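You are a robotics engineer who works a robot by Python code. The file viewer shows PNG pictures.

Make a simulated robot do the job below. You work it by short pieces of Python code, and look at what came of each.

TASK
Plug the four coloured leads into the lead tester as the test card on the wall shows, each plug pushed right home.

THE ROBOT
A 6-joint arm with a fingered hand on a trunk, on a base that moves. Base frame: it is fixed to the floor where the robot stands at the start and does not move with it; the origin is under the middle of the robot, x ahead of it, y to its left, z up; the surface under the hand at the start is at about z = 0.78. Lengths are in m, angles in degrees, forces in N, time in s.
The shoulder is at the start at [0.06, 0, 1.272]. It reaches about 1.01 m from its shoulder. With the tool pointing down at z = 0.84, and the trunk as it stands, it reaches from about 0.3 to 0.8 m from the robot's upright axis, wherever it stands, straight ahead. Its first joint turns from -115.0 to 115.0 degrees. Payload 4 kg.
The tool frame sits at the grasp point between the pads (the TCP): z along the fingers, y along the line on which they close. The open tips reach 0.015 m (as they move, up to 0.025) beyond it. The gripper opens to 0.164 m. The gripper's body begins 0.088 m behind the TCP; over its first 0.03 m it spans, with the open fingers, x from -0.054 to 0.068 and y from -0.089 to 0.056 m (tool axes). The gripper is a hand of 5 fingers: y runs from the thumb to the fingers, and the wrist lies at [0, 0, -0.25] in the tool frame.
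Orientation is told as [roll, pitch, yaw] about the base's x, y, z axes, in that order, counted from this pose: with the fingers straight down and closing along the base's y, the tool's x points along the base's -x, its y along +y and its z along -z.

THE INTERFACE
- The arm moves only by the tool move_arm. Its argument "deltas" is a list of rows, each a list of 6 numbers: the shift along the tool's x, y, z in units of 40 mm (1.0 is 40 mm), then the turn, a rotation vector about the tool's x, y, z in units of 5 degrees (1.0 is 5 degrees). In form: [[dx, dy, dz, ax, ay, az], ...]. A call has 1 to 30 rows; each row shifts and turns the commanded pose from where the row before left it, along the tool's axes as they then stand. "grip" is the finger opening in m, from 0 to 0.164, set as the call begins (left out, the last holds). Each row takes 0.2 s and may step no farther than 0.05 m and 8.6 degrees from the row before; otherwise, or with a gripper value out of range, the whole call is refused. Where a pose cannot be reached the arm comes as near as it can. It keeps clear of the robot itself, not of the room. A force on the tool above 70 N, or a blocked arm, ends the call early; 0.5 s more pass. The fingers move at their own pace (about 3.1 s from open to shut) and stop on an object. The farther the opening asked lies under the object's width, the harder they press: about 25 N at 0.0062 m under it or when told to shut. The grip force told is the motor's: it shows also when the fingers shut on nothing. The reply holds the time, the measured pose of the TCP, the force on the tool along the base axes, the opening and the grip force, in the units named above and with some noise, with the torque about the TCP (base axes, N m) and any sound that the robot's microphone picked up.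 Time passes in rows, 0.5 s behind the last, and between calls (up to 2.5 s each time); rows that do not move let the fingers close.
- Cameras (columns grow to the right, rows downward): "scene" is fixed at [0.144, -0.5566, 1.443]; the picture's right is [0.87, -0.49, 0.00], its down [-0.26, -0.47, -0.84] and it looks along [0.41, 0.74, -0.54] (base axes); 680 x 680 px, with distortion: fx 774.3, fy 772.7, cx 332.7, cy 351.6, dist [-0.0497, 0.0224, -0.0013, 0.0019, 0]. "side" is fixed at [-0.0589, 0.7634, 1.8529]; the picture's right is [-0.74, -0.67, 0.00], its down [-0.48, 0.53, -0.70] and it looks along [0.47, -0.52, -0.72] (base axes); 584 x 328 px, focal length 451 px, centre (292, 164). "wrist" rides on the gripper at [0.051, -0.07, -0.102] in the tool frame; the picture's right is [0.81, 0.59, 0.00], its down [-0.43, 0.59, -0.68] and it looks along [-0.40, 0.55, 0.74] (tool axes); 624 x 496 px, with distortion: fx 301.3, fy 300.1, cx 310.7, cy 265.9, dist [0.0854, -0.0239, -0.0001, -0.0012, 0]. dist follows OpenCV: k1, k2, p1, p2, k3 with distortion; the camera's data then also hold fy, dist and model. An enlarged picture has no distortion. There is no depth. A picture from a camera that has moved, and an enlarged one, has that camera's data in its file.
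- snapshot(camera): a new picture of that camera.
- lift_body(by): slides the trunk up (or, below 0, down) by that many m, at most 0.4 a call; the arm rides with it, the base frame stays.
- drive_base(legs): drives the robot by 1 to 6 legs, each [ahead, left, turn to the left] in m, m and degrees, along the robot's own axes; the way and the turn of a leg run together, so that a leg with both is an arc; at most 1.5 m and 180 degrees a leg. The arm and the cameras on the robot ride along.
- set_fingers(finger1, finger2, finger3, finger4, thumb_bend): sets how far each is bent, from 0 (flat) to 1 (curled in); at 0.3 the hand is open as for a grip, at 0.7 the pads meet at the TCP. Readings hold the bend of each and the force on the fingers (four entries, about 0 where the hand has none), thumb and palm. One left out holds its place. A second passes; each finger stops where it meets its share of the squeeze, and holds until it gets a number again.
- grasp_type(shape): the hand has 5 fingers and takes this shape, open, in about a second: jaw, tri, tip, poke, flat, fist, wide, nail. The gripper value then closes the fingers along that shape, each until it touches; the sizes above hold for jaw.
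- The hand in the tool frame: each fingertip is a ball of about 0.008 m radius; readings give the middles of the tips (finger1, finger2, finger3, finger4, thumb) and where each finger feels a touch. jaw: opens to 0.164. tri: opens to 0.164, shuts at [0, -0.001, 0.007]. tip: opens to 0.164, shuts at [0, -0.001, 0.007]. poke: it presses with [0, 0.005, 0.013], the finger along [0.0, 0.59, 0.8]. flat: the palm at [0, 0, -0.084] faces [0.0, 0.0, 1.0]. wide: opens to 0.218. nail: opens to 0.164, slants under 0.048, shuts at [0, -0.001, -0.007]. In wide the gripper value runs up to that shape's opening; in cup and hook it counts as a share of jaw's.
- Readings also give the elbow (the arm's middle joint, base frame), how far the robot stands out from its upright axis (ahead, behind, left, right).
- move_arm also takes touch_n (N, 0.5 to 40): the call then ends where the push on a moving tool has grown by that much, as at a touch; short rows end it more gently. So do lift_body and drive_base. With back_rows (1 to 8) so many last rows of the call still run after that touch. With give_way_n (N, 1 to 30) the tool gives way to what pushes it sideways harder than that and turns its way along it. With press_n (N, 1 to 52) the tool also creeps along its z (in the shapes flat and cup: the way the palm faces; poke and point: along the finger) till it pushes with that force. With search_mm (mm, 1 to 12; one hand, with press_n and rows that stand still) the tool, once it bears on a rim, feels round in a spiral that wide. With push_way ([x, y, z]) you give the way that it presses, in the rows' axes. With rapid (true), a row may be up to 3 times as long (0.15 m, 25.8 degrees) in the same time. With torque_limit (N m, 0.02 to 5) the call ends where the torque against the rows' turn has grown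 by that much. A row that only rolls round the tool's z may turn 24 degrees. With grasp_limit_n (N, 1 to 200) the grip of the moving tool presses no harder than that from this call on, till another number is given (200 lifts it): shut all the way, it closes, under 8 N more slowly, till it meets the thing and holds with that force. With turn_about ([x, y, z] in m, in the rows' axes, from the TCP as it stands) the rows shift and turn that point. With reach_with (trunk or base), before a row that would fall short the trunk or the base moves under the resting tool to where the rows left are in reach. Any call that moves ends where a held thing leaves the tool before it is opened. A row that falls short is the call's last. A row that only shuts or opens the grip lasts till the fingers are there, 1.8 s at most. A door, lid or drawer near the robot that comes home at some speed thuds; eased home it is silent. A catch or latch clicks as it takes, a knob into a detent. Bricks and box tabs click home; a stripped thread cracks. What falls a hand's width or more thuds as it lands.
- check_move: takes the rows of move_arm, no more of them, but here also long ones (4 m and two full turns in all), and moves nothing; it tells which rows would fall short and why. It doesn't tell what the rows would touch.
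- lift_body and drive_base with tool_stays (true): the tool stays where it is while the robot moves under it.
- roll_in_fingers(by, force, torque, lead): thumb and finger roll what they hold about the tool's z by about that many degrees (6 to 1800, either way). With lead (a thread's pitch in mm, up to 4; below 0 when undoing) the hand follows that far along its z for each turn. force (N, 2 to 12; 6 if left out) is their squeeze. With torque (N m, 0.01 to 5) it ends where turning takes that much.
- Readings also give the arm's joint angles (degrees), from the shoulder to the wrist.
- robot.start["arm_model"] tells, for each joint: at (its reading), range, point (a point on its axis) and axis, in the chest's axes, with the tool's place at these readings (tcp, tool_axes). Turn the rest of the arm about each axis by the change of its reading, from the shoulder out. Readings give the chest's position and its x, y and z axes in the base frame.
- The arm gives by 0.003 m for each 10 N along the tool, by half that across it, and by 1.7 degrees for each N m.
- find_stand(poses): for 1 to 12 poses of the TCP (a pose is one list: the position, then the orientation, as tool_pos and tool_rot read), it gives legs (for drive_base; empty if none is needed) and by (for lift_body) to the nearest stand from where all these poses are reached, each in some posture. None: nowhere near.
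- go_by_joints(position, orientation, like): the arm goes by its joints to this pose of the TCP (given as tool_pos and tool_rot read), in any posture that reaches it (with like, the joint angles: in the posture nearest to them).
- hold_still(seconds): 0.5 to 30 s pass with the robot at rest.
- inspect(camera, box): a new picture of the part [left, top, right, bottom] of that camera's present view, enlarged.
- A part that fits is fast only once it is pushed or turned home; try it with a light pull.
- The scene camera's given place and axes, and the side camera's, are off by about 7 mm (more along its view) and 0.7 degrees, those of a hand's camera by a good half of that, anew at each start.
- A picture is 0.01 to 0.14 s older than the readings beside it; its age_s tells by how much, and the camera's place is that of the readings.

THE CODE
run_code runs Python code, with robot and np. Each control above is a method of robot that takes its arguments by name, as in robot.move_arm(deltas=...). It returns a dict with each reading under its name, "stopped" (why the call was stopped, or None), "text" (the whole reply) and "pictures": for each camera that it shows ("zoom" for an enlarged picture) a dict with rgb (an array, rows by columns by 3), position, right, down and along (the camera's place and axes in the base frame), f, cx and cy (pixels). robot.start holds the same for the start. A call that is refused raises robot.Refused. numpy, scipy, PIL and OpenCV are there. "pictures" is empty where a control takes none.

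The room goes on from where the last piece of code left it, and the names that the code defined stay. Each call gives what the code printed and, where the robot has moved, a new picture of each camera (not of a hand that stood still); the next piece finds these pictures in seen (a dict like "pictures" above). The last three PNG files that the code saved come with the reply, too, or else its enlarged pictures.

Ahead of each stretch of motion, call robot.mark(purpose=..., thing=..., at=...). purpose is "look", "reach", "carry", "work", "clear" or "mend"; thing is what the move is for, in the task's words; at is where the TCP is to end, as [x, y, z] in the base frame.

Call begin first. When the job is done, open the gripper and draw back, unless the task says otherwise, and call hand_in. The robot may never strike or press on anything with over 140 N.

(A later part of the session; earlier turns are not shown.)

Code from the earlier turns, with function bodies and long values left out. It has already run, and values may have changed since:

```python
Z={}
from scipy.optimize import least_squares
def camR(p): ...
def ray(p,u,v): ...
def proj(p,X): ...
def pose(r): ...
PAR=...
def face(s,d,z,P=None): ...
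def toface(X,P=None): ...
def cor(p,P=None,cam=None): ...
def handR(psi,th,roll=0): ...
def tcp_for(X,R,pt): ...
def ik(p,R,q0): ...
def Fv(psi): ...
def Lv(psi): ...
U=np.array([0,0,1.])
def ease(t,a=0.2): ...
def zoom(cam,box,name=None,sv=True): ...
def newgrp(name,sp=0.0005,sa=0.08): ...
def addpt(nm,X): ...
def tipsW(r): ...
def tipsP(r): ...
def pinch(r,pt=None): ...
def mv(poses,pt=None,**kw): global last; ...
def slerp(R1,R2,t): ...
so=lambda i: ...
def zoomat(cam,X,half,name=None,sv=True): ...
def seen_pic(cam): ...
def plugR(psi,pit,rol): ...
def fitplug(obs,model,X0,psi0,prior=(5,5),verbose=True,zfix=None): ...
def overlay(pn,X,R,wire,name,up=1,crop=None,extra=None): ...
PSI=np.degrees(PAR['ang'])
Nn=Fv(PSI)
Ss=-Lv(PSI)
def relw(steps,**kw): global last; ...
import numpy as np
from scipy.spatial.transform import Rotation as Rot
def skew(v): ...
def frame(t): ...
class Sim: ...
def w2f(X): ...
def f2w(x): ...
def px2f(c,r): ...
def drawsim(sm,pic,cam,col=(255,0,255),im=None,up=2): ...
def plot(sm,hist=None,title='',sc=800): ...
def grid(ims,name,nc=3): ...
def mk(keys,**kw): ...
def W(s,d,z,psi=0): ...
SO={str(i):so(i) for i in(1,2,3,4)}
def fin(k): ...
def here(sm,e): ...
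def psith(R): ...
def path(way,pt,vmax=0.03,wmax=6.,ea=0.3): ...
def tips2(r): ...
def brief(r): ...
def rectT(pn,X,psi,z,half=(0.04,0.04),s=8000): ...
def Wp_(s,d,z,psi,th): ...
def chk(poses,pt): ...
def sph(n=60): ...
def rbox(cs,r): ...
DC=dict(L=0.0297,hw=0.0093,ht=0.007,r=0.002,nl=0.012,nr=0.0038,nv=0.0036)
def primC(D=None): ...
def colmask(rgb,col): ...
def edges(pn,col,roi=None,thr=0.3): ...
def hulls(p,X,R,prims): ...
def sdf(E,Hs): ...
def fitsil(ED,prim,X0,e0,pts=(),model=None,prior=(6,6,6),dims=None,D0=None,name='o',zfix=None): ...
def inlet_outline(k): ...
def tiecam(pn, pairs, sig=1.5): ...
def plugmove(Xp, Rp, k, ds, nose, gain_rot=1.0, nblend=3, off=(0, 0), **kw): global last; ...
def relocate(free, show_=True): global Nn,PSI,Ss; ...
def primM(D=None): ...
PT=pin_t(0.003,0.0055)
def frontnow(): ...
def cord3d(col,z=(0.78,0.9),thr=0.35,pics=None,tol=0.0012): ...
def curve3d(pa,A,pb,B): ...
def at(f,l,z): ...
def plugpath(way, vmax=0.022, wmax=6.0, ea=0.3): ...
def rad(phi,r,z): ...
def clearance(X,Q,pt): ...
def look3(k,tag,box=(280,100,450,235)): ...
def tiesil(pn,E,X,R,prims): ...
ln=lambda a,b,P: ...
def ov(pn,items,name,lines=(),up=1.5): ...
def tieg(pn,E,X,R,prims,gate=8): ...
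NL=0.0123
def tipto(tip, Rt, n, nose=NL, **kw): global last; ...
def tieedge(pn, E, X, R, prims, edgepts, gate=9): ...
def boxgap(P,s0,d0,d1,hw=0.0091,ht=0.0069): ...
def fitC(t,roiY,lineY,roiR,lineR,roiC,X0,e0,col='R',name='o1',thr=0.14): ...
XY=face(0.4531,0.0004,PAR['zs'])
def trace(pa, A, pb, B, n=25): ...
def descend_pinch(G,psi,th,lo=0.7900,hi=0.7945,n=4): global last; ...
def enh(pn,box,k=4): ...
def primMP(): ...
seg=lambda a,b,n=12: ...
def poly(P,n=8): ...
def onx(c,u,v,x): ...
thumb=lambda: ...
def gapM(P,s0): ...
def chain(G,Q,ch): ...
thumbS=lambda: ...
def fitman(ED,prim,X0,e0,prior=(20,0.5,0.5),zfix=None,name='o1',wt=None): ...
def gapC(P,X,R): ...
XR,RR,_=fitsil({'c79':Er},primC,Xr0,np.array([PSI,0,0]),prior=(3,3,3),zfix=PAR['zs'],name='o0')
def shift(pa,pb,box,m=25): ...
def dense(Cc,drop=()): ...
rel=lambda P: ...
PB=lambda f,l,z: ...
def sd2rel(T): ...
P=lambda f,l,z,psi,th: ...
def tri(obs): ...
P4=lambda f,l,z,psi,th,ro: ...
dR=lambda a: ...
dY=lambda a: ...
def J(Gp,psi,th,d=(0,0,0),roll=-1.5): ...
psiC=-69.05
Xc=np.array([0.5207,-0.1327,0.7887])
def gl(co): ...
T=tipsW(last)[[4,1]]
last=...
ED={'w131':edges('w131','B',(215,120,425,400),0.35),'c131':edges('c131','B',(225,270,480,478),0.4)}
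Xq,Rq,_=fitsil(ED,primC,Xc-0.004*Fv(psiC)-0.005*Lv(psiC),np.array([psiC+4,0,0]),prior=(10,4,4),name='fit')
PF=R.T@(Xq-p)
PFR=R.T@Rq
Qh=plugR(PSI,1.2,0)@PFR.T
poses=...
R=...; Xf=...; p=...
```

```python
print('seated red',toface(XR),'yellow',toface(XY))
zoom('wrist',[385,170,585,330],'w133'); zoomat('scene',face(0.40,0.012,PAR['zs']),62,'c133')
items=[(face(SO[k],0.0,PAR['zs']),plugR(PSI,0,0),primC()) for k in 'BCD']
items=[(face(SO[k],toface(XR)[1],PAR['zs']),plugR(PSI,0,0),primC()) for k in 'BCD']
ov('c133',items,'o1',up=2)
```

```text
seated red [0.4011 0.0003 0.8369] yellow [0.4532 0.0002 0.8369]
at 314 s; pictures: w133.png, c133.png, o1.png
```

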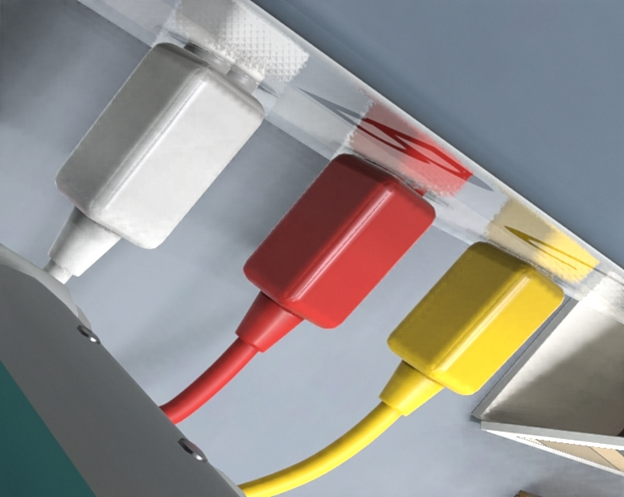

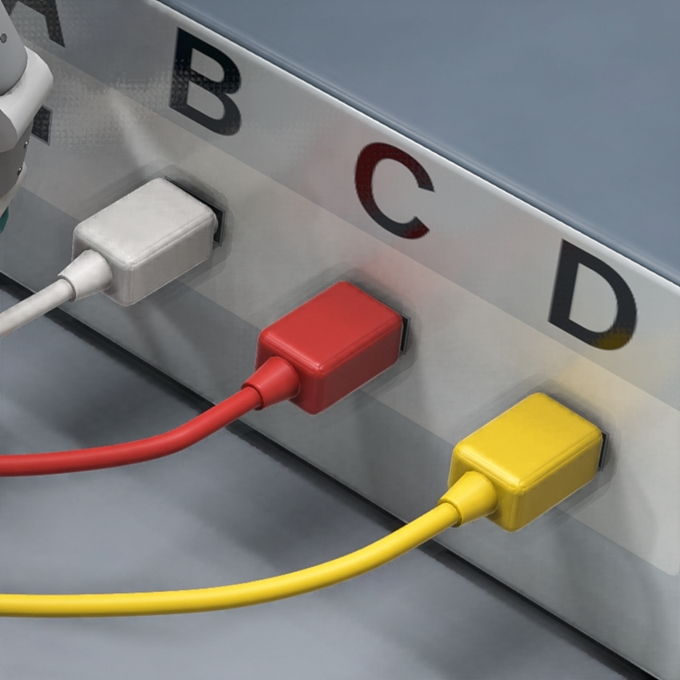

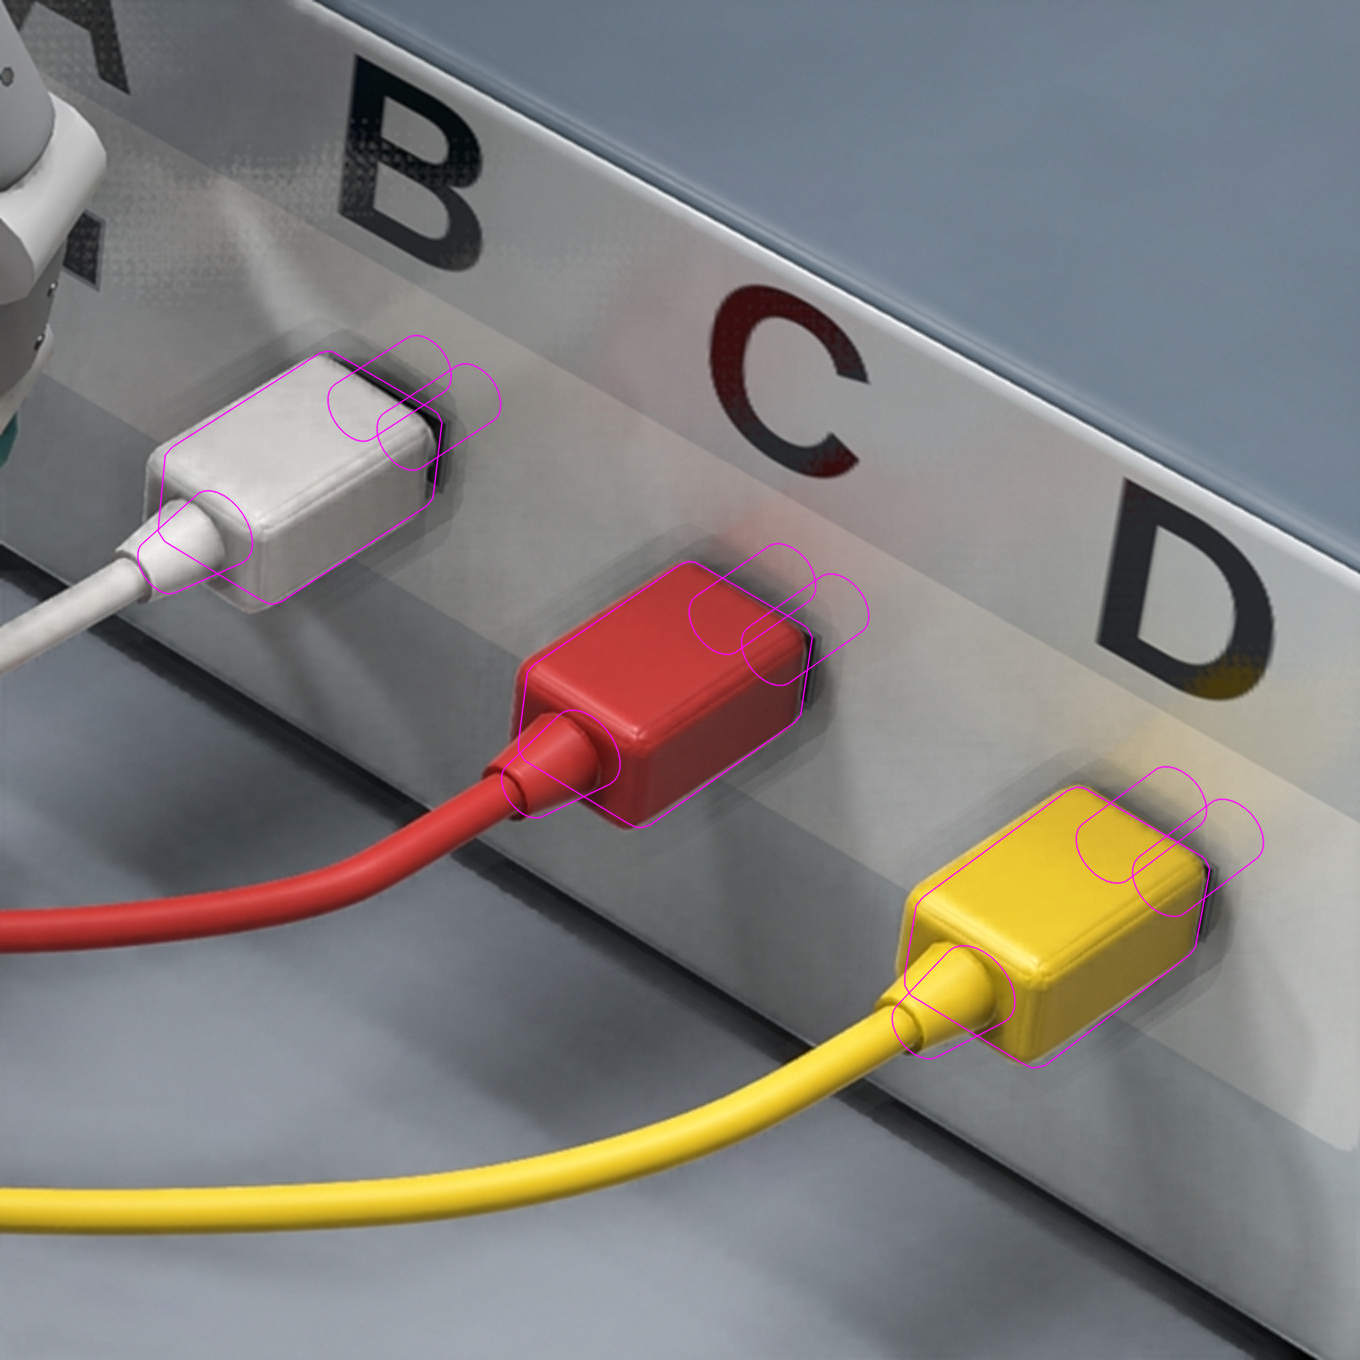

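```python
IO=inlet_outline('A'); print([toface(x) for x in IO])
for pn in ('w132','s132','c132'): print(pn,proj(cor(Z[pn]),IO).round(1).tolist())
zoomat('wrist',face(SO['A'],0,PAR['zs']),40,'w134')
ov('w134',[],'o1',lines=[list(IO)+[IO[0]]]); ov('s132',[],'o2',lines=[list(IO)+[IO[0]]])
```

```text
[array([ 0.2888, -0.    ,  0.8319]), array([ 0.2888, -0.    ,  0.8419]), array([ 0.3055, -0.    ,  0.8419]), array([ 0.3055, -0.    ,  0.8319])]
w132 [[323.4, 100.1], [348.4, 107.9], [420.5, 156.0], [392.6, 145.7]]
s132 [[220.2, 179.3], [218.6, 152.5], [253.1, 112.4], [254.5, 139.3]]
c132 [[378.8, 296.0], [382.1, 254.1], [448.2, 292.5], [444.4, 334.6]]
at 314 s; pictures: w134.png, o1.png, o2.png
```

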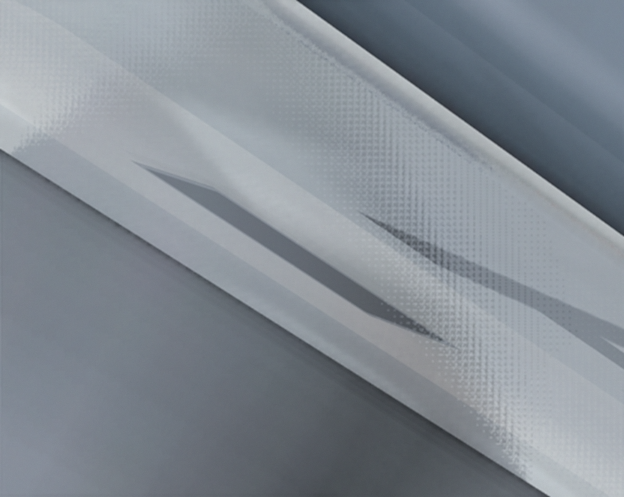

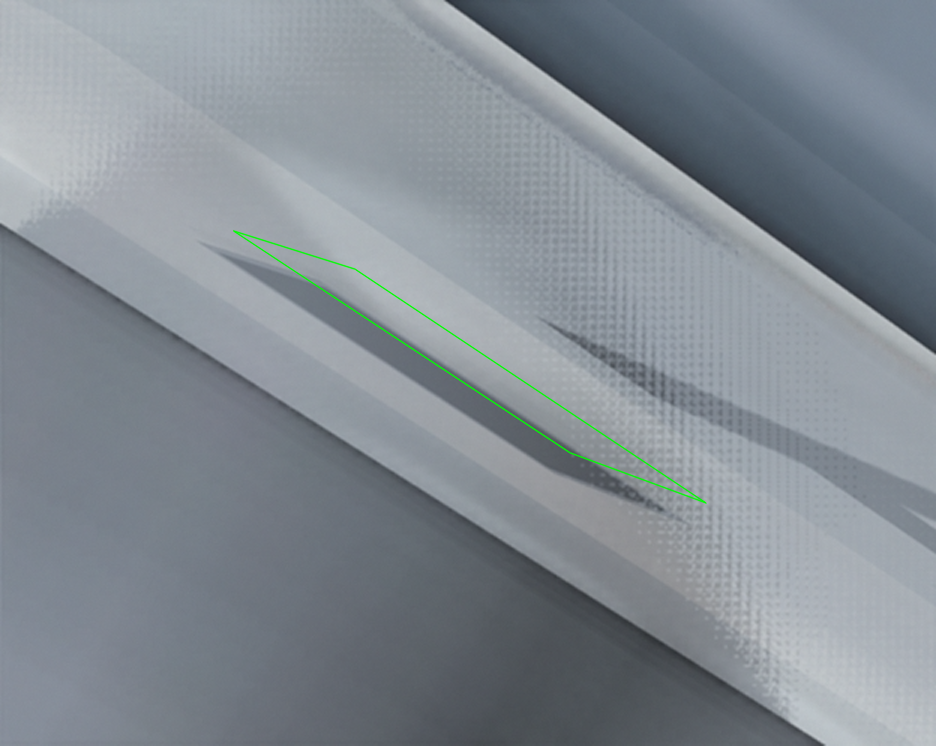

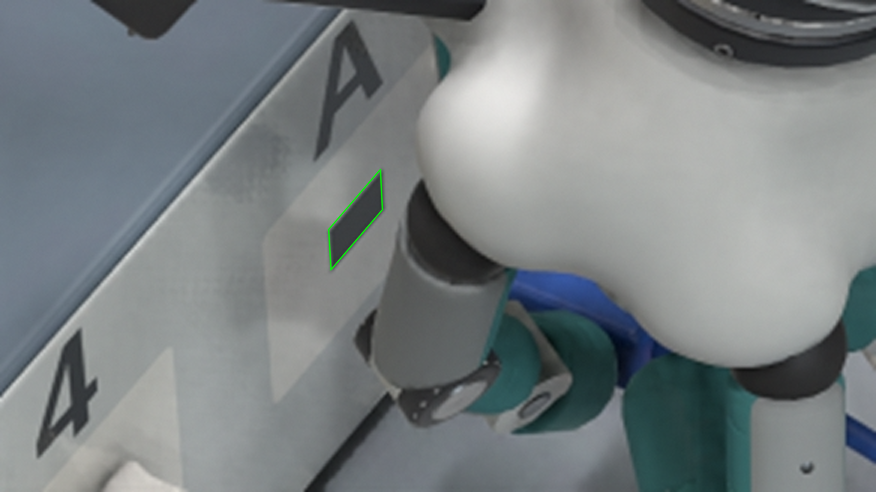

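```python
def xfer(pa,pb,uv,X):
    # pixel of picture pa -> pixel of pb (same standing camera), through the raw camera data
    out=[]
    for (u,v),x in zip(uv,X):
        o,d=ray(Z[pa],u,v); d=d/np.linalg.norm(d); out.append(proj(Z[pb],np.array(Z[pb]['position'])+d*0.1)[0])
    return np.array(out)
c134=[(133,161),(216,190),(458,349),(366,311)]
q=xfer('w134','w132',c134,IO); print(q.round(1))
tiecam('w132',list(zip(IO,q)),sig=1.0)
ED={'w132':edges('w132','B',(170,205,360,470),0.35),'c132':edges('c132','B',(155,300,330,478),0.4),'s132':edges('s132','B',(335,175,450,265),0.4)}
Xq,Rq,_=fitsil(ED,primC,Xf,np.array([PSI,1.2,1]),prior=(4,4,4),name='fit')
print('by readings',toface(Xf),'nose tip',toface(Xq+Rq@[NL,0,0]),'tips in connector frame',[((t-Xq)@Rq).round(4) for t in tipsW(last)[[4,1]]])
```

```text
[[316.6 102.5]
 [342.2 111.4]
 [416.8 160.4]
 [388.4 148.7]]
tie w132 [ 0.91 -0.72  0.57] [-0.03 -0.04 -0.02] res [ 1.5  0.8  0.6 -0.1 -1.3 -1.  -0.6  0.2]
numpy/_core/_methods.py:222: RuntimeWarning: Degrees of freedom <= 0 for slice
  ret = _var(a, axis=axis, dtype=dtype, out=out, ddof=ddof,
numpy/_core/_methods.py:180: RuntimeWarning: invalid value encountered in divide
  arrmean = um.true_divide(arrmean, div, out=arrmean,
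numpy/_core/_methods.py:214: RuntimeWarning: invalid value encountered in scalar divide
  ret = ret.dtype.type(ret / rcount)
front sdz [0.2983 0.0314 0.8387] psi-PSI,pitch,roll [1.5  1.04 0.31]  {'w132': (161, 0.94), 'c132': (99, 0.92), 's132': (0, nan)}
by readings [0.2984 0.0296 0.8379] nose tip [0.2979 0.0191 0.8389] tips in connector frame [array([-0.0184,  0.0135,  0.001 ]), array([-0.0187, -0.0154,  0.0033])]
at 314 s; pictures: fit.png
```

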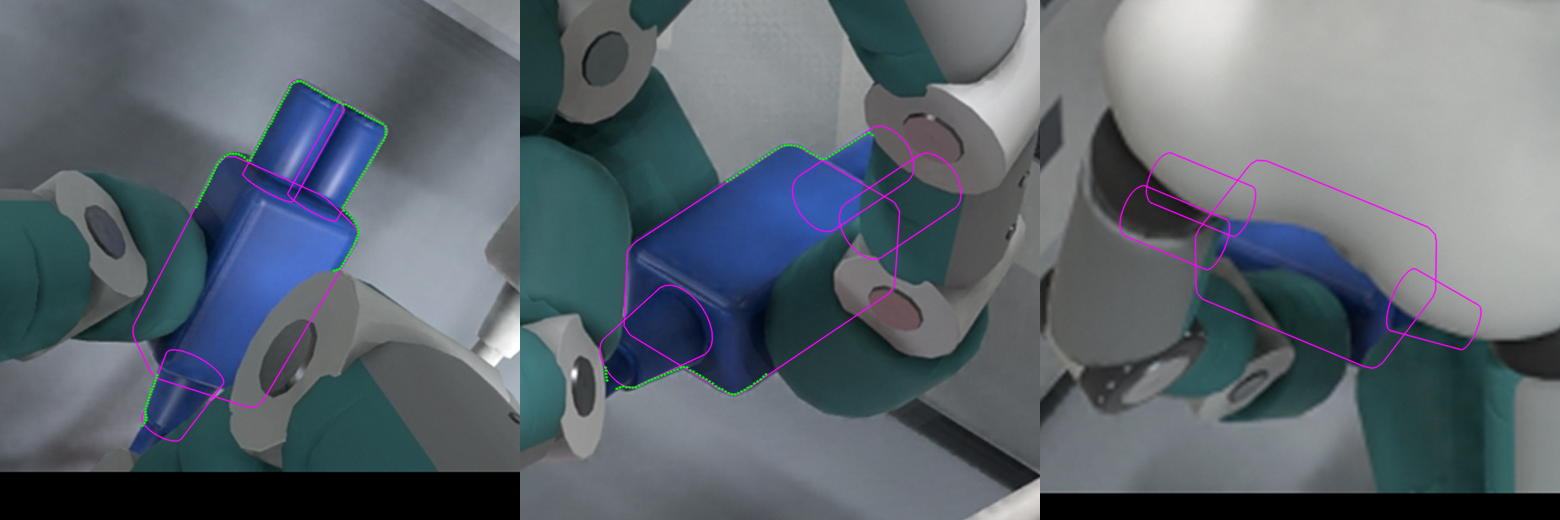

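```python
p,R=pose(last); PF=R.T@(Xq-p); PFR=R.T@Rq
r=tipto(face(SO['A'],0.003,PAR['zs']-0.0003),plugR(PSI,1.2,0),6,nose=NL)
p,R=pose(last); Xf=p+R@PF
zoomat('wrist',Xf+0.003*Nn,110,'w135'); zoomat('scene',Xf+0.002*Nn,40,'c135'); zoomat('side',Xf+0.008*Nn,18,'s135')
```

```text
stopped None | sdz [0.2889 0.0324 0.8356] | psi,th,roll [ 4.79 18.94 -6.91] | F [-0.3, -0.1, -0.4] None M [0.01, 0.01, -0.03] ff [0.0, 12.2, 0.1, 0.1, 12.2, 0.0] bend [1.0, 0.63, 0.75, 0.75, 0.69] t 316.1
    ['touch: [-, [0.01, 0.016, 0.0061], -, -, [0.0023, -0.0018, 0.0041]]']
    thumb,f2 [ 0.0023 -0.0055  0.0033  0.0053  0.0233  0.0055] z [0.8368 0.8391]
    tip by readings [0.2967 0.0024 0.8365] yaw,pit,rol [0.  1.2 0. ]
at 316 s; pictures: scene, wrist, side, w135.png, c135.png, s135.png
```

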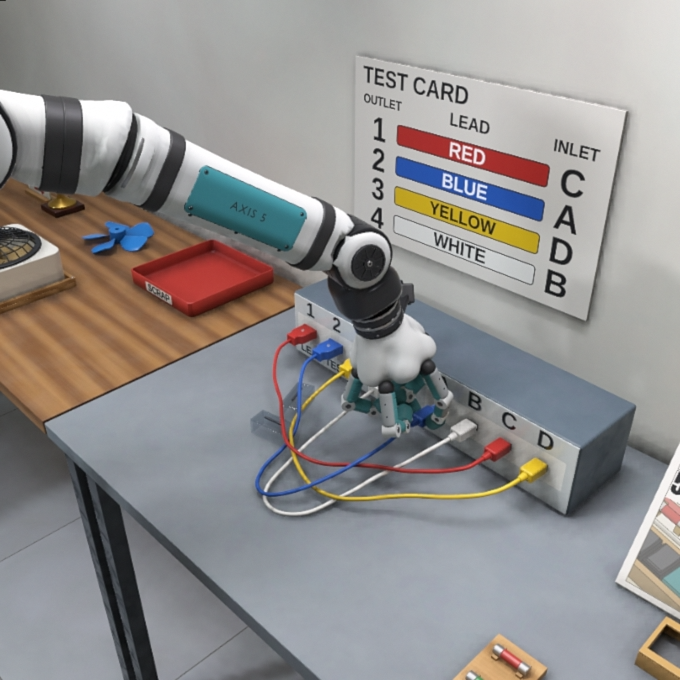

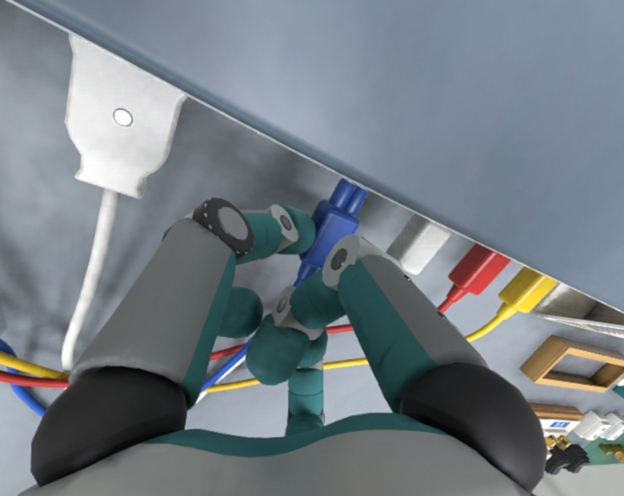

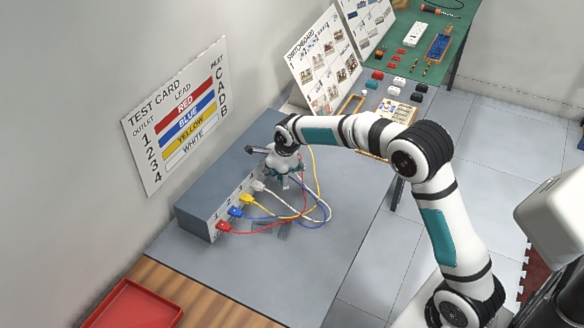

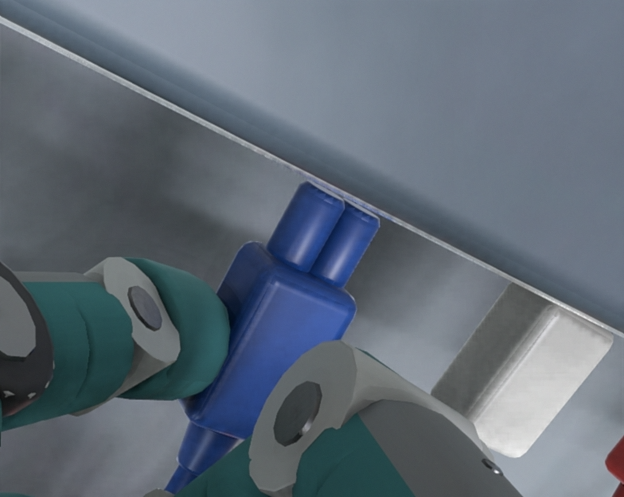

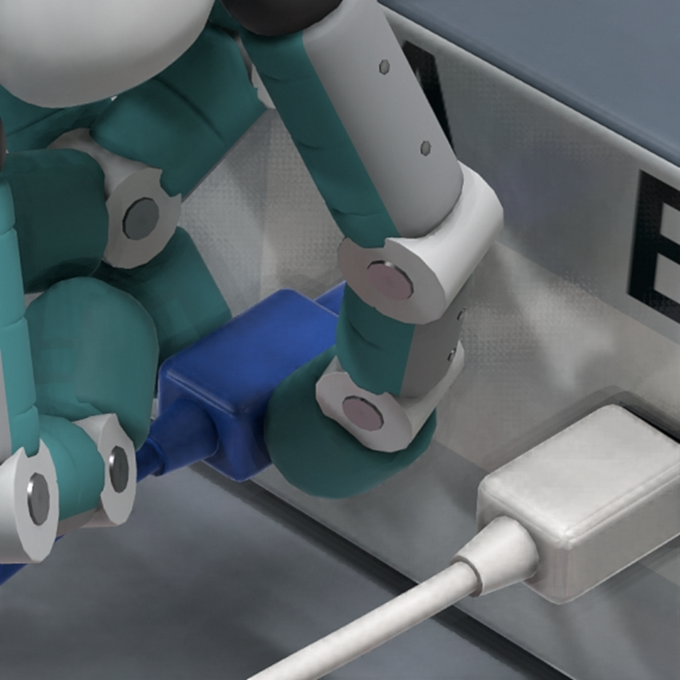

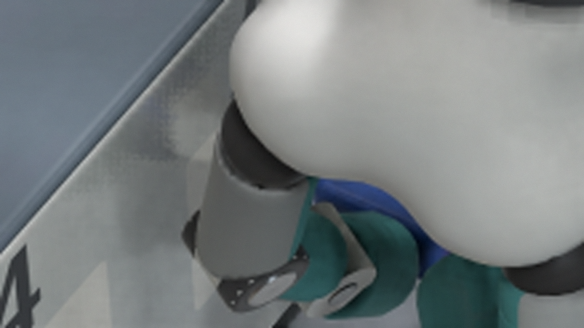

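```python
Z['w133']['grp']=None
# carry the tie of w132 over to w133 (same standing pose)
def carry(pa,pb):
    ca,ra=cor(Z[pa]),cor(dict(Z[pa],grp=None)); rb=cor(dict(Z[pb],grp=None)); dRw=camR(ca).T@camR(ra); Rb_=camR(rb)
    v=np.r_[Rb_@(ca['position']-rb['position']),Rot.from_matrix((Rb_@dRw.T)@Rb_.T).as_rotvec()]
    Z[pb]['grp']='t_'+pb; PAR.update({'t_%s_%d'%(pb,j):v[j] for j in range(6)})
carry('w132','w133')
seat={}
for k,col,r1,r2 in (('C','R',(235,140,445,335),(250,275,410,420)),('D','Y',(380,232,570,400),(440,385,612,540))):
    ED={'w133':edges('w133',col,r1,0.3),'c133':edges('c133',col,r2,0.3)}
    X_,R_,_=fitsil(ED,primC,face(SO[k],0.0005,PAR['zs']),np.array([PSI,0,0]),prior=(2,2,2),name='fit'+k); seat[k]=(X_,R_)
zoom('wrist',[60,30,600,459],'w136')
```

```text
front sdz [ 0.4004 -0.0003  0.836 ] psi-PSI,pitch,roll [-2.35  1.65  0.33]  {'w133': (192, 0.98), 'c133': (160, 0.81)}
front sdz [ 0.4525 -0.0005  0.8359] psi-PSI,pitch,roll [-2.33  0.66 -2.38]  {'w133': (163, 0.97), 'c133': (168, 0.99)}
at 316 s; pictures: fitC.png, fitD.png, w136.png
```

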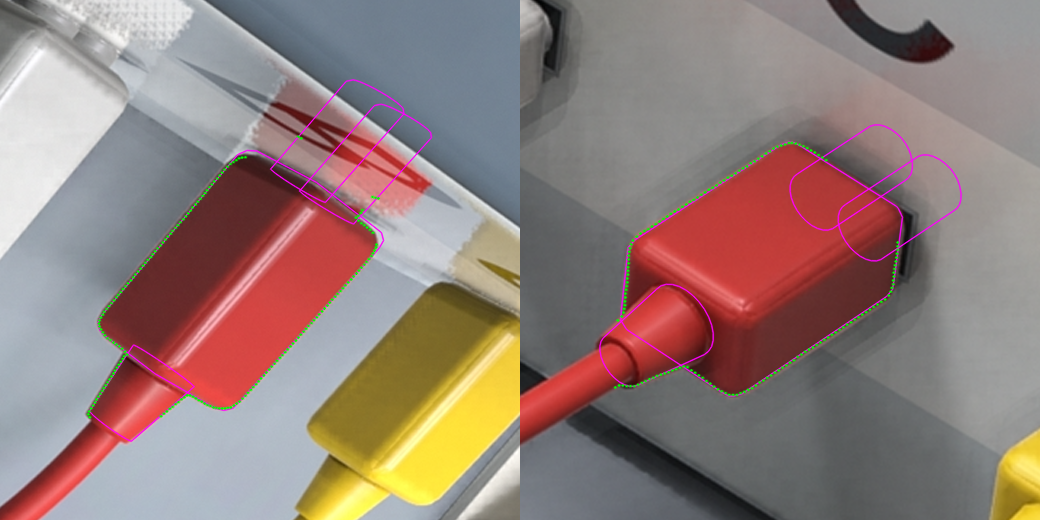

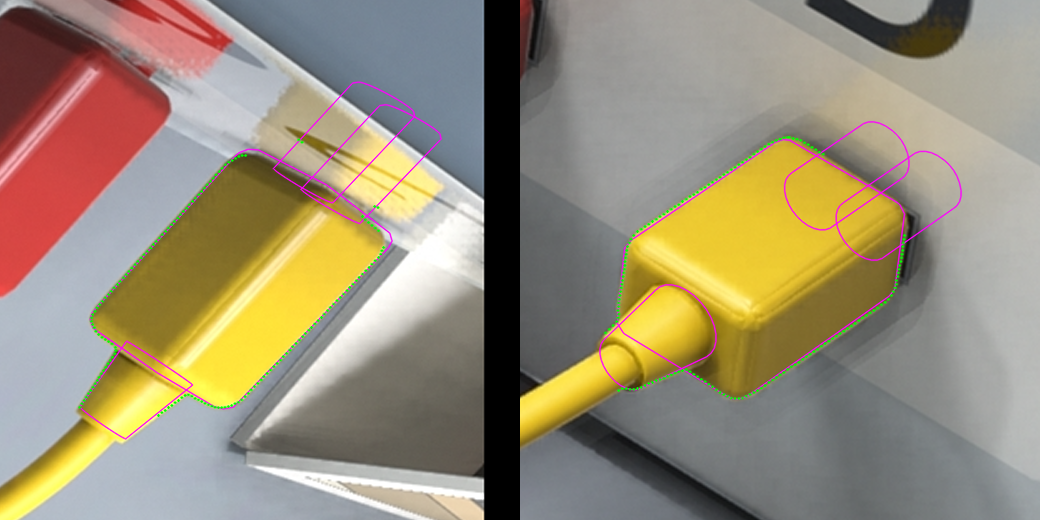

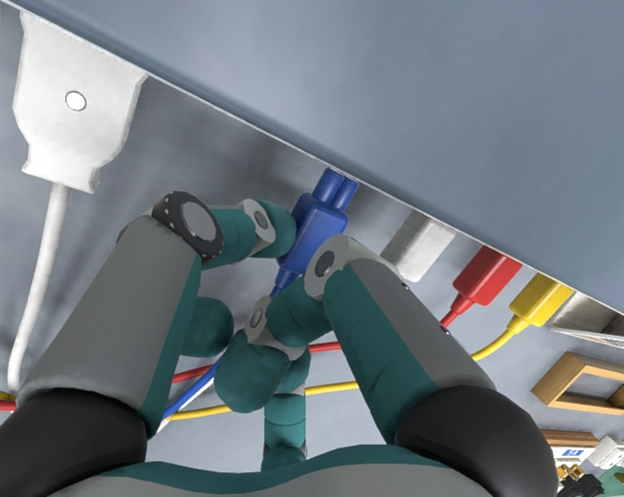

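```python
pn='w136'; Z[pn]['grp']=None; c0=cor(Z[pn]); SW4=face(SO['4'],0.0157,PAR['zs']+0.0079)
ER=edges(pn,'R',(440,240,530,320),0.3); EY=edges(pn,'Y',(503,268,580,335),0.3)
ea,eb=np.array([148.,73]),np.array([574.,291])
ER=ER[np.abs(ln(ea,eb,ER))>4]; EY=EY[np.abs(ln(ea,eb,EY))>4]
ER=ER[np.abs(sdf(ER,hulls(c0,*seat['C'],primC())))<5]; EY=EY[np.abs(sdf(EY,hulls(c0,*seat['D'],primC())))<5]
g='t_'+pn; Z[pn]['grp']=g
def f_(x):
    P_=dict(PAR); P_.update({'%s_%d'%(g,j):x[j] for j in range(6)}); c=cor(Z[pn],P_)
    return np.r_[sdf(ER,hulls(c,*seat['C'],primC()))/2,sdf(EY,hulls(c,*seat['D'],primC()))/2,(proj(c,SW4)[0]-(76,101))/1.0,x[:3]/0.0008,x[3:]/np.radians(0.15)]
rr=least_squares(f_,np.zeros(6),x_scale=1e-3,loss='soft_l1'); PAR.update({'%s_%d'%(g,j):rr.x[j] for j in range(6)}); print((rr.x[:3]*1000).round(2),np.degrees(rr.x[3:]).round(2),rr.fun[-8:-6],np.std(rr.fun[:-8]*2))
carry('w136','w135')
ED={'w135':edges('w135','B',(170,170,390,480),0.35),'c135':edges('c135','B',(140,275,350,488),0.4)}
Xq,Rq,_=fitsil(ED,primC,Xf,np.array([PSI,1.2,0]),prior=(1.5,1.5,1.5),name='fit')
print('by readings',toface(Xf),'nose tip',toface(Xq+Rq@[NL,0,0]))
Z['w135']['grp']=None
Xu,Ru,_=fitsil(ED,primC,Xf,np.array([PSI,1.2,0]),prior=(1.5,1.5,1.5),name='fit0'); print('untied nose',toface(Xu+Ru@[NL,0,0]))
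Xw,Rw,_=fitsil({'c135':ED['c135']},primC,Xf,np.array([PSI,1.2,0]),prior=(.3,.3,.3),zfix=toface(Xf)[2],name='fit0'); print('scene only nose',toface(Xw+Rw@[NL,0,0]))
```

```text
[-0.27 -0.59 -0.78] [-0.18  0.07  0.13] [-0.4505 -0.0497] 0.5029052228603323
front sdz [0.2963 0.0154 0.8358] psi-PSI,pitch,roll [-0.16  1.27 -0.75]  {'w135': (192, 1.14), 'c135': (116, 2.32)}
by readings [0.2967 0.0147 0.8362] nose tip [0.2963 0.0031 0.8361]
front sdz [0.297  0.0163 0.8366] psi-PSI,pitch,roll [-0.22  1.15  0.39]  {'w135': (189, 0.95), 'c135': (114, 2.51)}
untied nose [0.297  0.004  0.8368]
front sdz [0.2966 0.0148 0.8362] psi-PSI,pitch,roll [ 0.05  1.32 -0.38]  {'c135': (122, 0.85)}
scene only nose [0.2966 0.0025 0.8365]
at 316 s; pictures: fit.png, fit0.png
```

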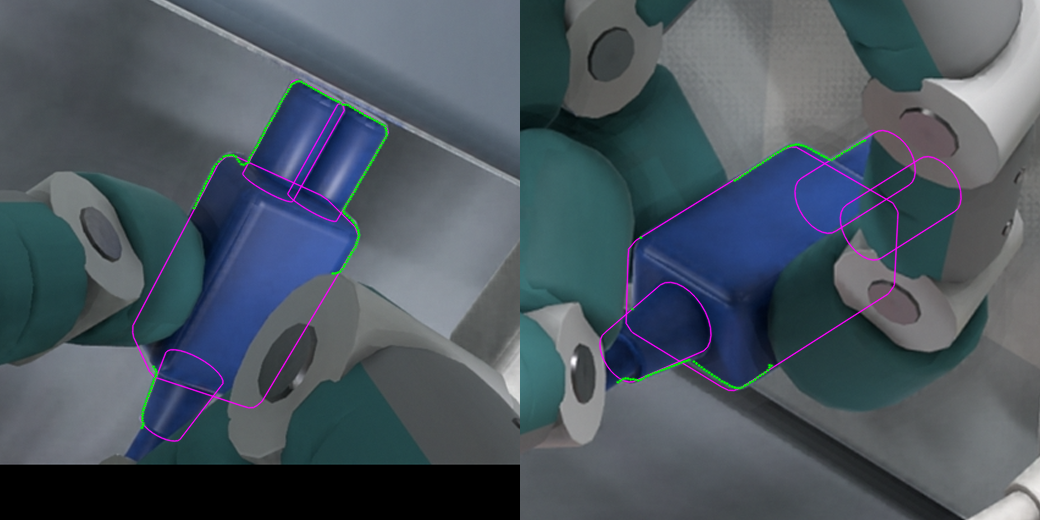

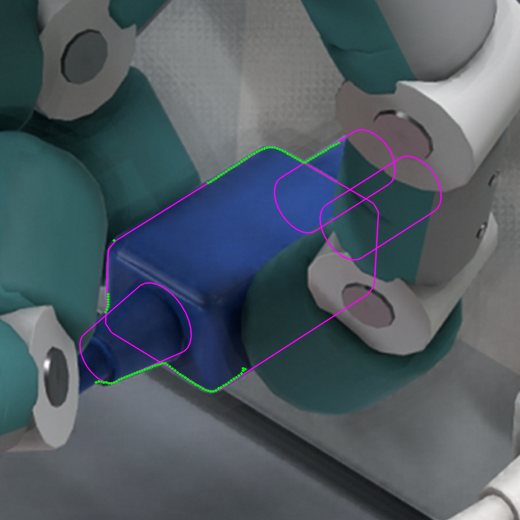

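```python
p,R=pose(last); PF=R.T@(face(0.2966,0.0153,0.8361)-p); pm=np.mean(np.array(last['fingertips'])[[1,4]],0); t0=p+R@pm
ds=np.cumsum([0.0012]*2+[0.0013]*8); tl=[0,0,0,0,0,0.6,1.2,1.8,2.4,3]
poses=[(t0+d*Nn+min(1,(i+1)/2)*(0.0006*Ss+0.0005*U),Rot.from_rotvec(Ss*np.radians(a_)).as_matrix()@R) for i,(d,a_) in enumerate(zip(ds,tl))]
robot.mark(purpose='work',thing="push blue lead's connector into inlet A",at=[float(v) for v in p+0.011*Nn])
r=mv(poses,pm,touch_n=7); brief(r); print('front',frontnow())
p,R=pose(last); Xf=p+R@PF
zoomat('wrist',Xf-0.005*Nn,110,'w137'); zoomat('scene',face(SO['A'],0.013,PAR['zs']),40,'c137')
```

```text
stopped None | pinch [0.6413 0.0806 0.8395] want [0.6453 0.0803 0.8385] | psi,th,roll [ 4.57 21.59 -6.14] | F [-6.1, -0.5, -0.2] None ff [0.0, 12.2, 0.0, 0.0, 12.9, 0.1] t 318.5
    ['touch: [-, [0.0081, 0.016, 0.0064], -, -, [0.0026, -0.0008, 0.0037]]', "joints allow a turn about the tool's z of: [70.0, -270.0]"]
stopped None | sdz [0.2884 0.0233 0.8372] | psi,th,roll [ 4.57 21.59 -6.14] | F [-6.1, -0.5, -0.2] None M [-0.04, -0.02, -0.02] ff [0.0, 12.2, 0.0, 0.0, 12.9, 0.1] bend [1.0, 0.63, 0.75, 0.75, 0.69] t 318.5
    ['touch: [-, [0.0081, 0.016, 0.0064], -, -, [0.0026, -0.0008, 0.0037]]']
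    thumb,f2 [ 0.0023 -0.0055  0.0033  0.0031  0.023   0.0055] z [0.8384 0.8397]
front [0.2961 0.0062 0.8385]
at 319 s; pictures: scene, wrist, side, w137.png, c137.png
```

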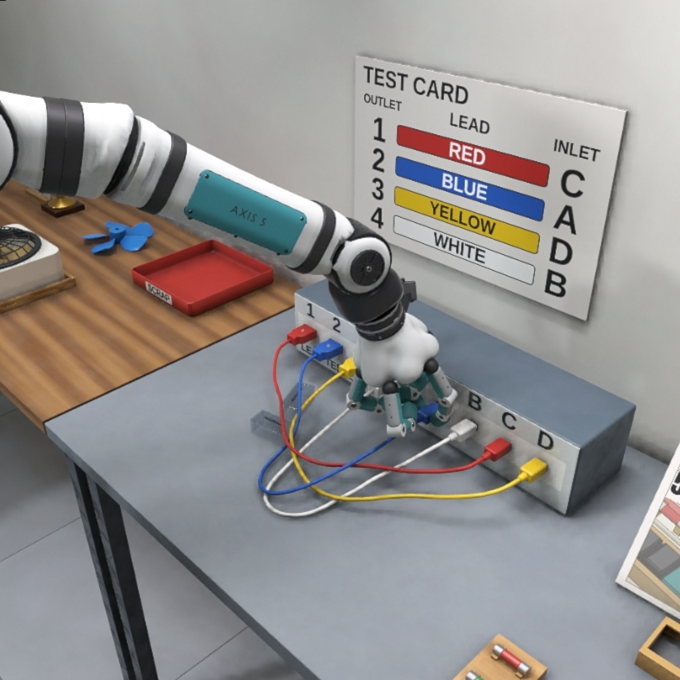

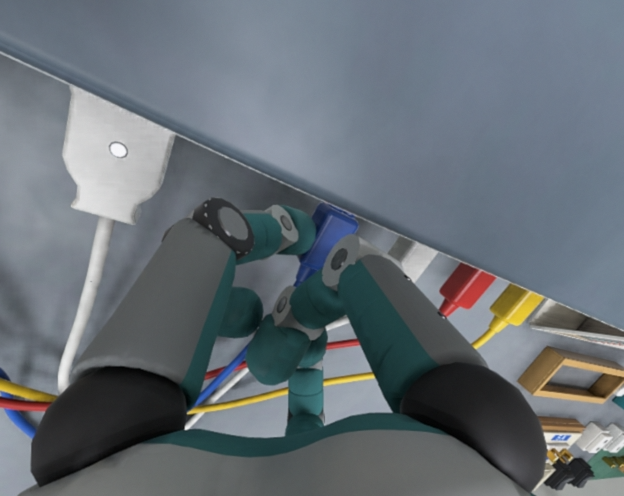

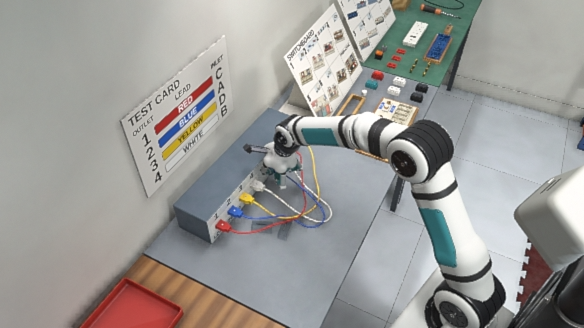

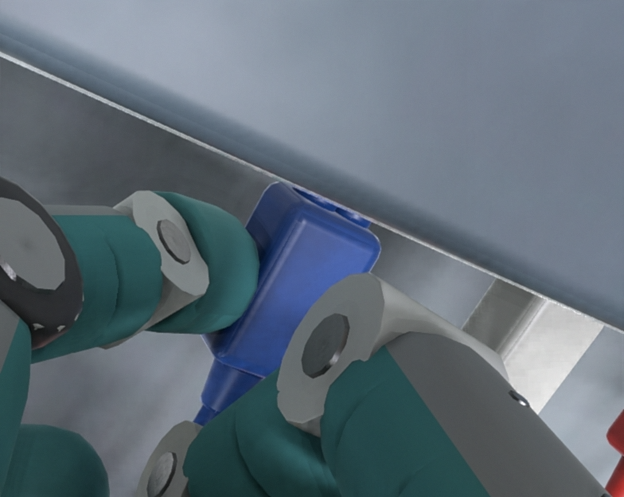

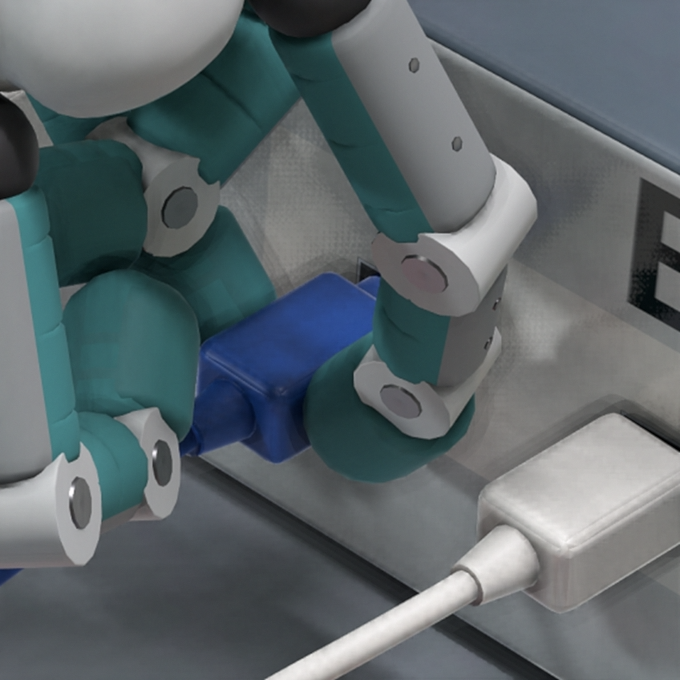

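```python
ED={'c137':edges('c137','B',(185,262,385,470),0.4)}
Xw,Rw,_=fitsil(ED,primC,face(SO['A'],0.006,PAR['zs']),np.array([PSI,1.2,0]),prior=(1,2,1),zfix=PAR['zs']+0.0003,name='fit')
clearance(pinch(last),pose(last)[1],PT)
if toface(Xw)[1]<0.0085:
    robot.mark(purpose='work',thing="take blue lead's connector by its rear corners",at=[float(v) for v in tcp_for(face(SO['A']-0.010,0.0385,0.8335),handR(PSI-7,23,-2),PT)])
    relw([-0.002*Nn,-0.0012*Nn])
    last=robot.set_fingers(finger2=0.595,thumb_bend=0.635); brief(last)
    zoomat('scene',face(SO['A'],0.013,PAR['zs']),40,'c138')
```

```text
front sdz [0.2977 0.0066 0.8372] psi-PSI,pitch,roll [-2.39  2.13 -1.66]  {'c137': (110, 0.6)}
   f1pip      s 0.284 d 0.012 z 0.111  gap to tester 0.001
   f1base     s 0.278 d 0.019 z 0.161  gap to tester 0.045
   thpip      s 0.240 d 0.025 z 0.102  gap to tester 0.013
   thpip_open s 0.229 d 0.021 z 0.103  gap to tester 0.009
   thbase     s 0.233 d 0.042 z 0.145  gap to tester 0.044
   f2pip      s 0.334 d 0.036 z 0.115  gap to tester 0.025
   cam        s 0.225 d -0.009 z 0.180  gap to tester 0.056
   f3dip      s 0.306 d 0.074 z 0.073  gap to tester 0.065
   f3pip      s 0.316 d 0.103 z 0.088  gap to tester 0.091
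   f4dip      s 0.255 d 0.067 z 0.067  gap to tester 0.057
   f4pip      s 0.234 d 0.092 z 0.079  gap to tester 0.080
   thpip_wide s 0.220 d 0.018 z 0.106  gap to tester 0.006
stopped None | sdz [0.2885 0.0238 0.8373] | psi,th,roll [ 4.57 21.91 -6.14] | F [-1.6, -0.5, -0.9] None M [0.03, 0.02, -0.01] ff [0.0, 12.1, 0.1, 0.0, 12.1, 0.0] bend [1.0, 0.63, 0.75, 0.75, 0.69] t 319.0
    ['touch: [-, [0.0091, 0.0153, 0.0062], -, -, [0.0016, -0.0006, 0.0039]]']
    thumb,f2 [ 0.0023 -0.0055  0.0033  0.0031  0.023   0.0055] z [0.8385 0.8399]
stopped None | sdz [0.2885 0.0232 0.8356] | psi,th,roll [ 4.71 21.94 -6.05] | F [-0.3, -0.2, 0.0] [-0.42, -0.15, -0.48] M [0.0, -0.02, 0.02] ff [0.0, 0.0, 0.0, 0.1, 0.1, 0.0] bend [1.0, 0.59, 0.75, 0.75, 0.63] t 320.0
    thumb,f2 [ 0.0055 -0.0188  0.0043  0.009   0.0294  0.0065] z [0.8357 0.8401]
at 320 s; pictures: scene, wrist, side, fit.png, c138.png
```

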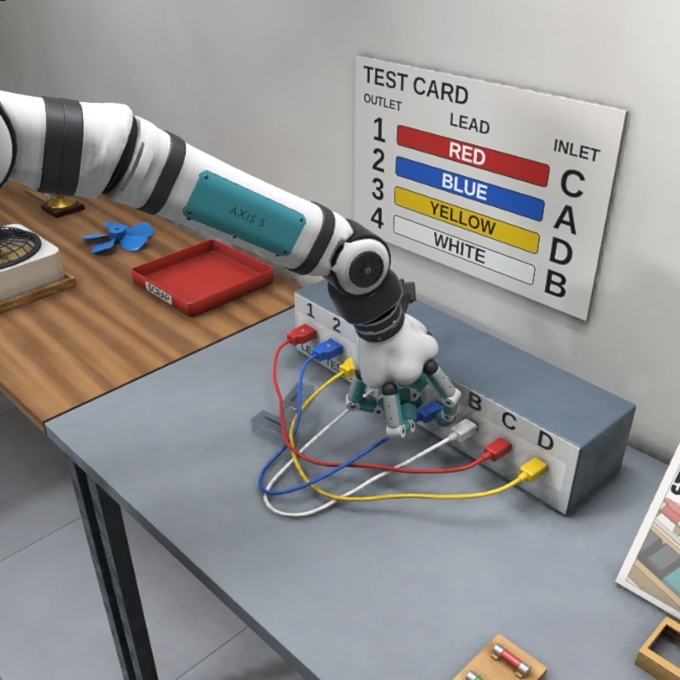

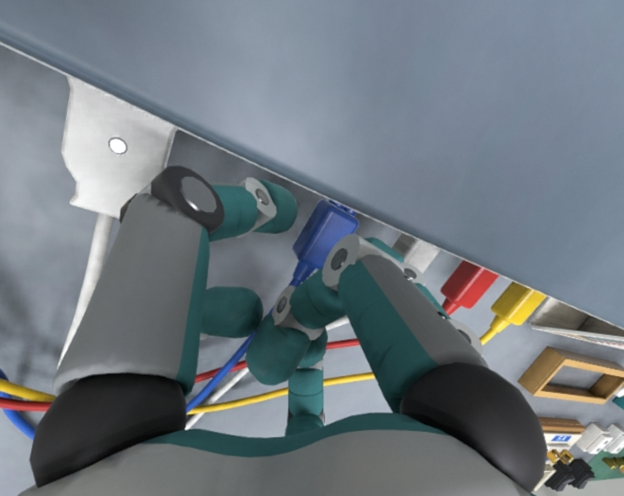

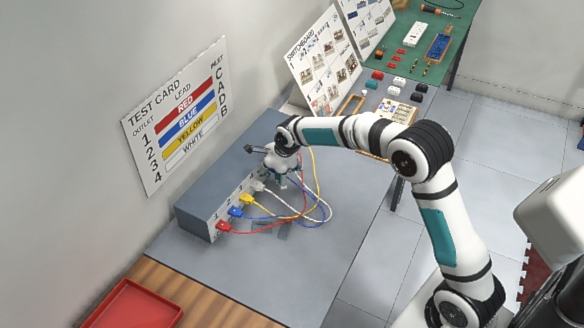

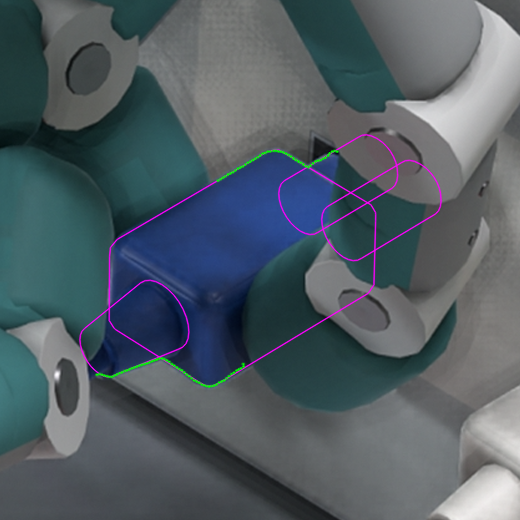

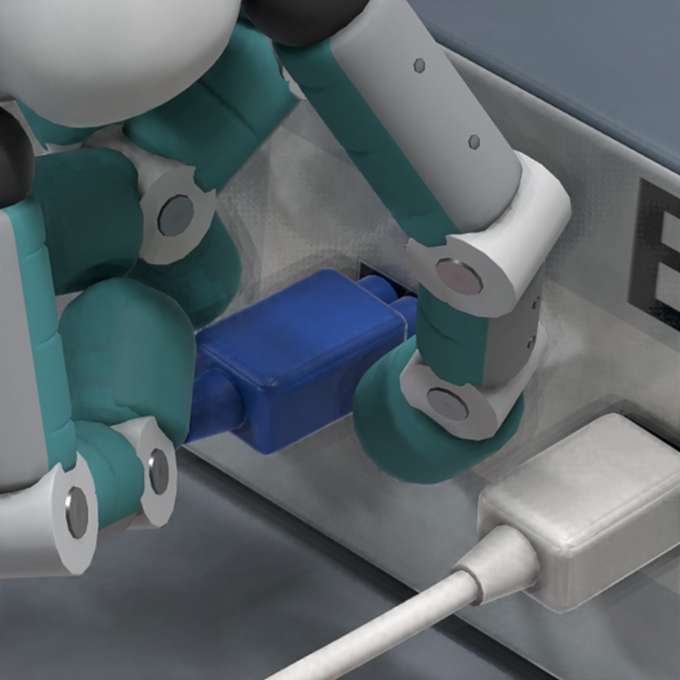

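```python
ED={'c138':edges('c138','B',(180,260,425,462),0.4)}
Xw,Rw,_=fitsil(ED,primC,face(SO['A'],0.0066,PAR['zs']),np.array([PSI-4,2,0]),prior=(4,2,1),zfix=PAR['zs']+0.0001,name='fit')
rear=toface(Xw+Rw@[-DC['L'],0,0]); print('rear centre',rear)
tgt=face(SO['A']-0.010,0.0385,0.8335)
poses=path([(face(SO['A']-0.0095,0.033,0.8350),PSI-7.5,22.5,-4),(tgt,PSI-7,23,-2)],PT,vmax=0.006,wmax=2); print(len(poses))
if chk(poses,PT):
    r=mv(poses,PT,touch_n=4); brief(r); print([toface(t) for t in tipsW(last)[[4,1]]])
    zoomat('scene',face(SO['A'],0.02,PAR['zs']),40,'c139'); zoomat('wrist',face(SO['A'],0.022,PAR['zs']),110,'w139')
```

```text
front sdz [0.2968 0.0061 0.837 ] psi-PSI,pitch,roll [-4.95  1.11 -1.74]  {'c138': (158, 0.48)}
rear centre [0.2942 0.0356 0.8364]
4
every row is in reach | joints min [ 5. 26. -0. 95. -3. 33. 90.] max [ 7. 28.  0. 98.  6. 34. 99.]
stopped None | pinch [0.6243 0.0855 0.8346] want [0.6253 0.0872 0.8335] | psi,th,roll [ 5.02 22.71 -2.32] | F [0.9, -0.7, -0.3] None ff [0.0, 0.0, 0.0, 0.0, 0.0, 0.1] t 321.4
    ["joints allow a turn about the tool's z of: [80.0, -260.0]"]
stopped None | sdz [0.2887 0.0398 0.8346] | psi,th,roll [ 5.02 22.71 -2.32] | F [0.9, -0.7, -0.3] None M [0.01, 0.0, 0.03] ff [0.0, 0.0, 0.0, 0.0, 0.0, 0.1] bend [1.0, 0.59, 0.75, 0.75, 0.64] t 321.4
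    thumb,f2 [ 0.0062 -0.0195  0.0051  0.009   0.0294  0.0065] z [0.8354 0.8372]
[array([0.2696, 0.0345, 0.8354]), array([0.3185, 0.0377, 0.8372])]
at 321 s; pictures: scene, wrist, side, fit.png, c139.png, w139.png
```

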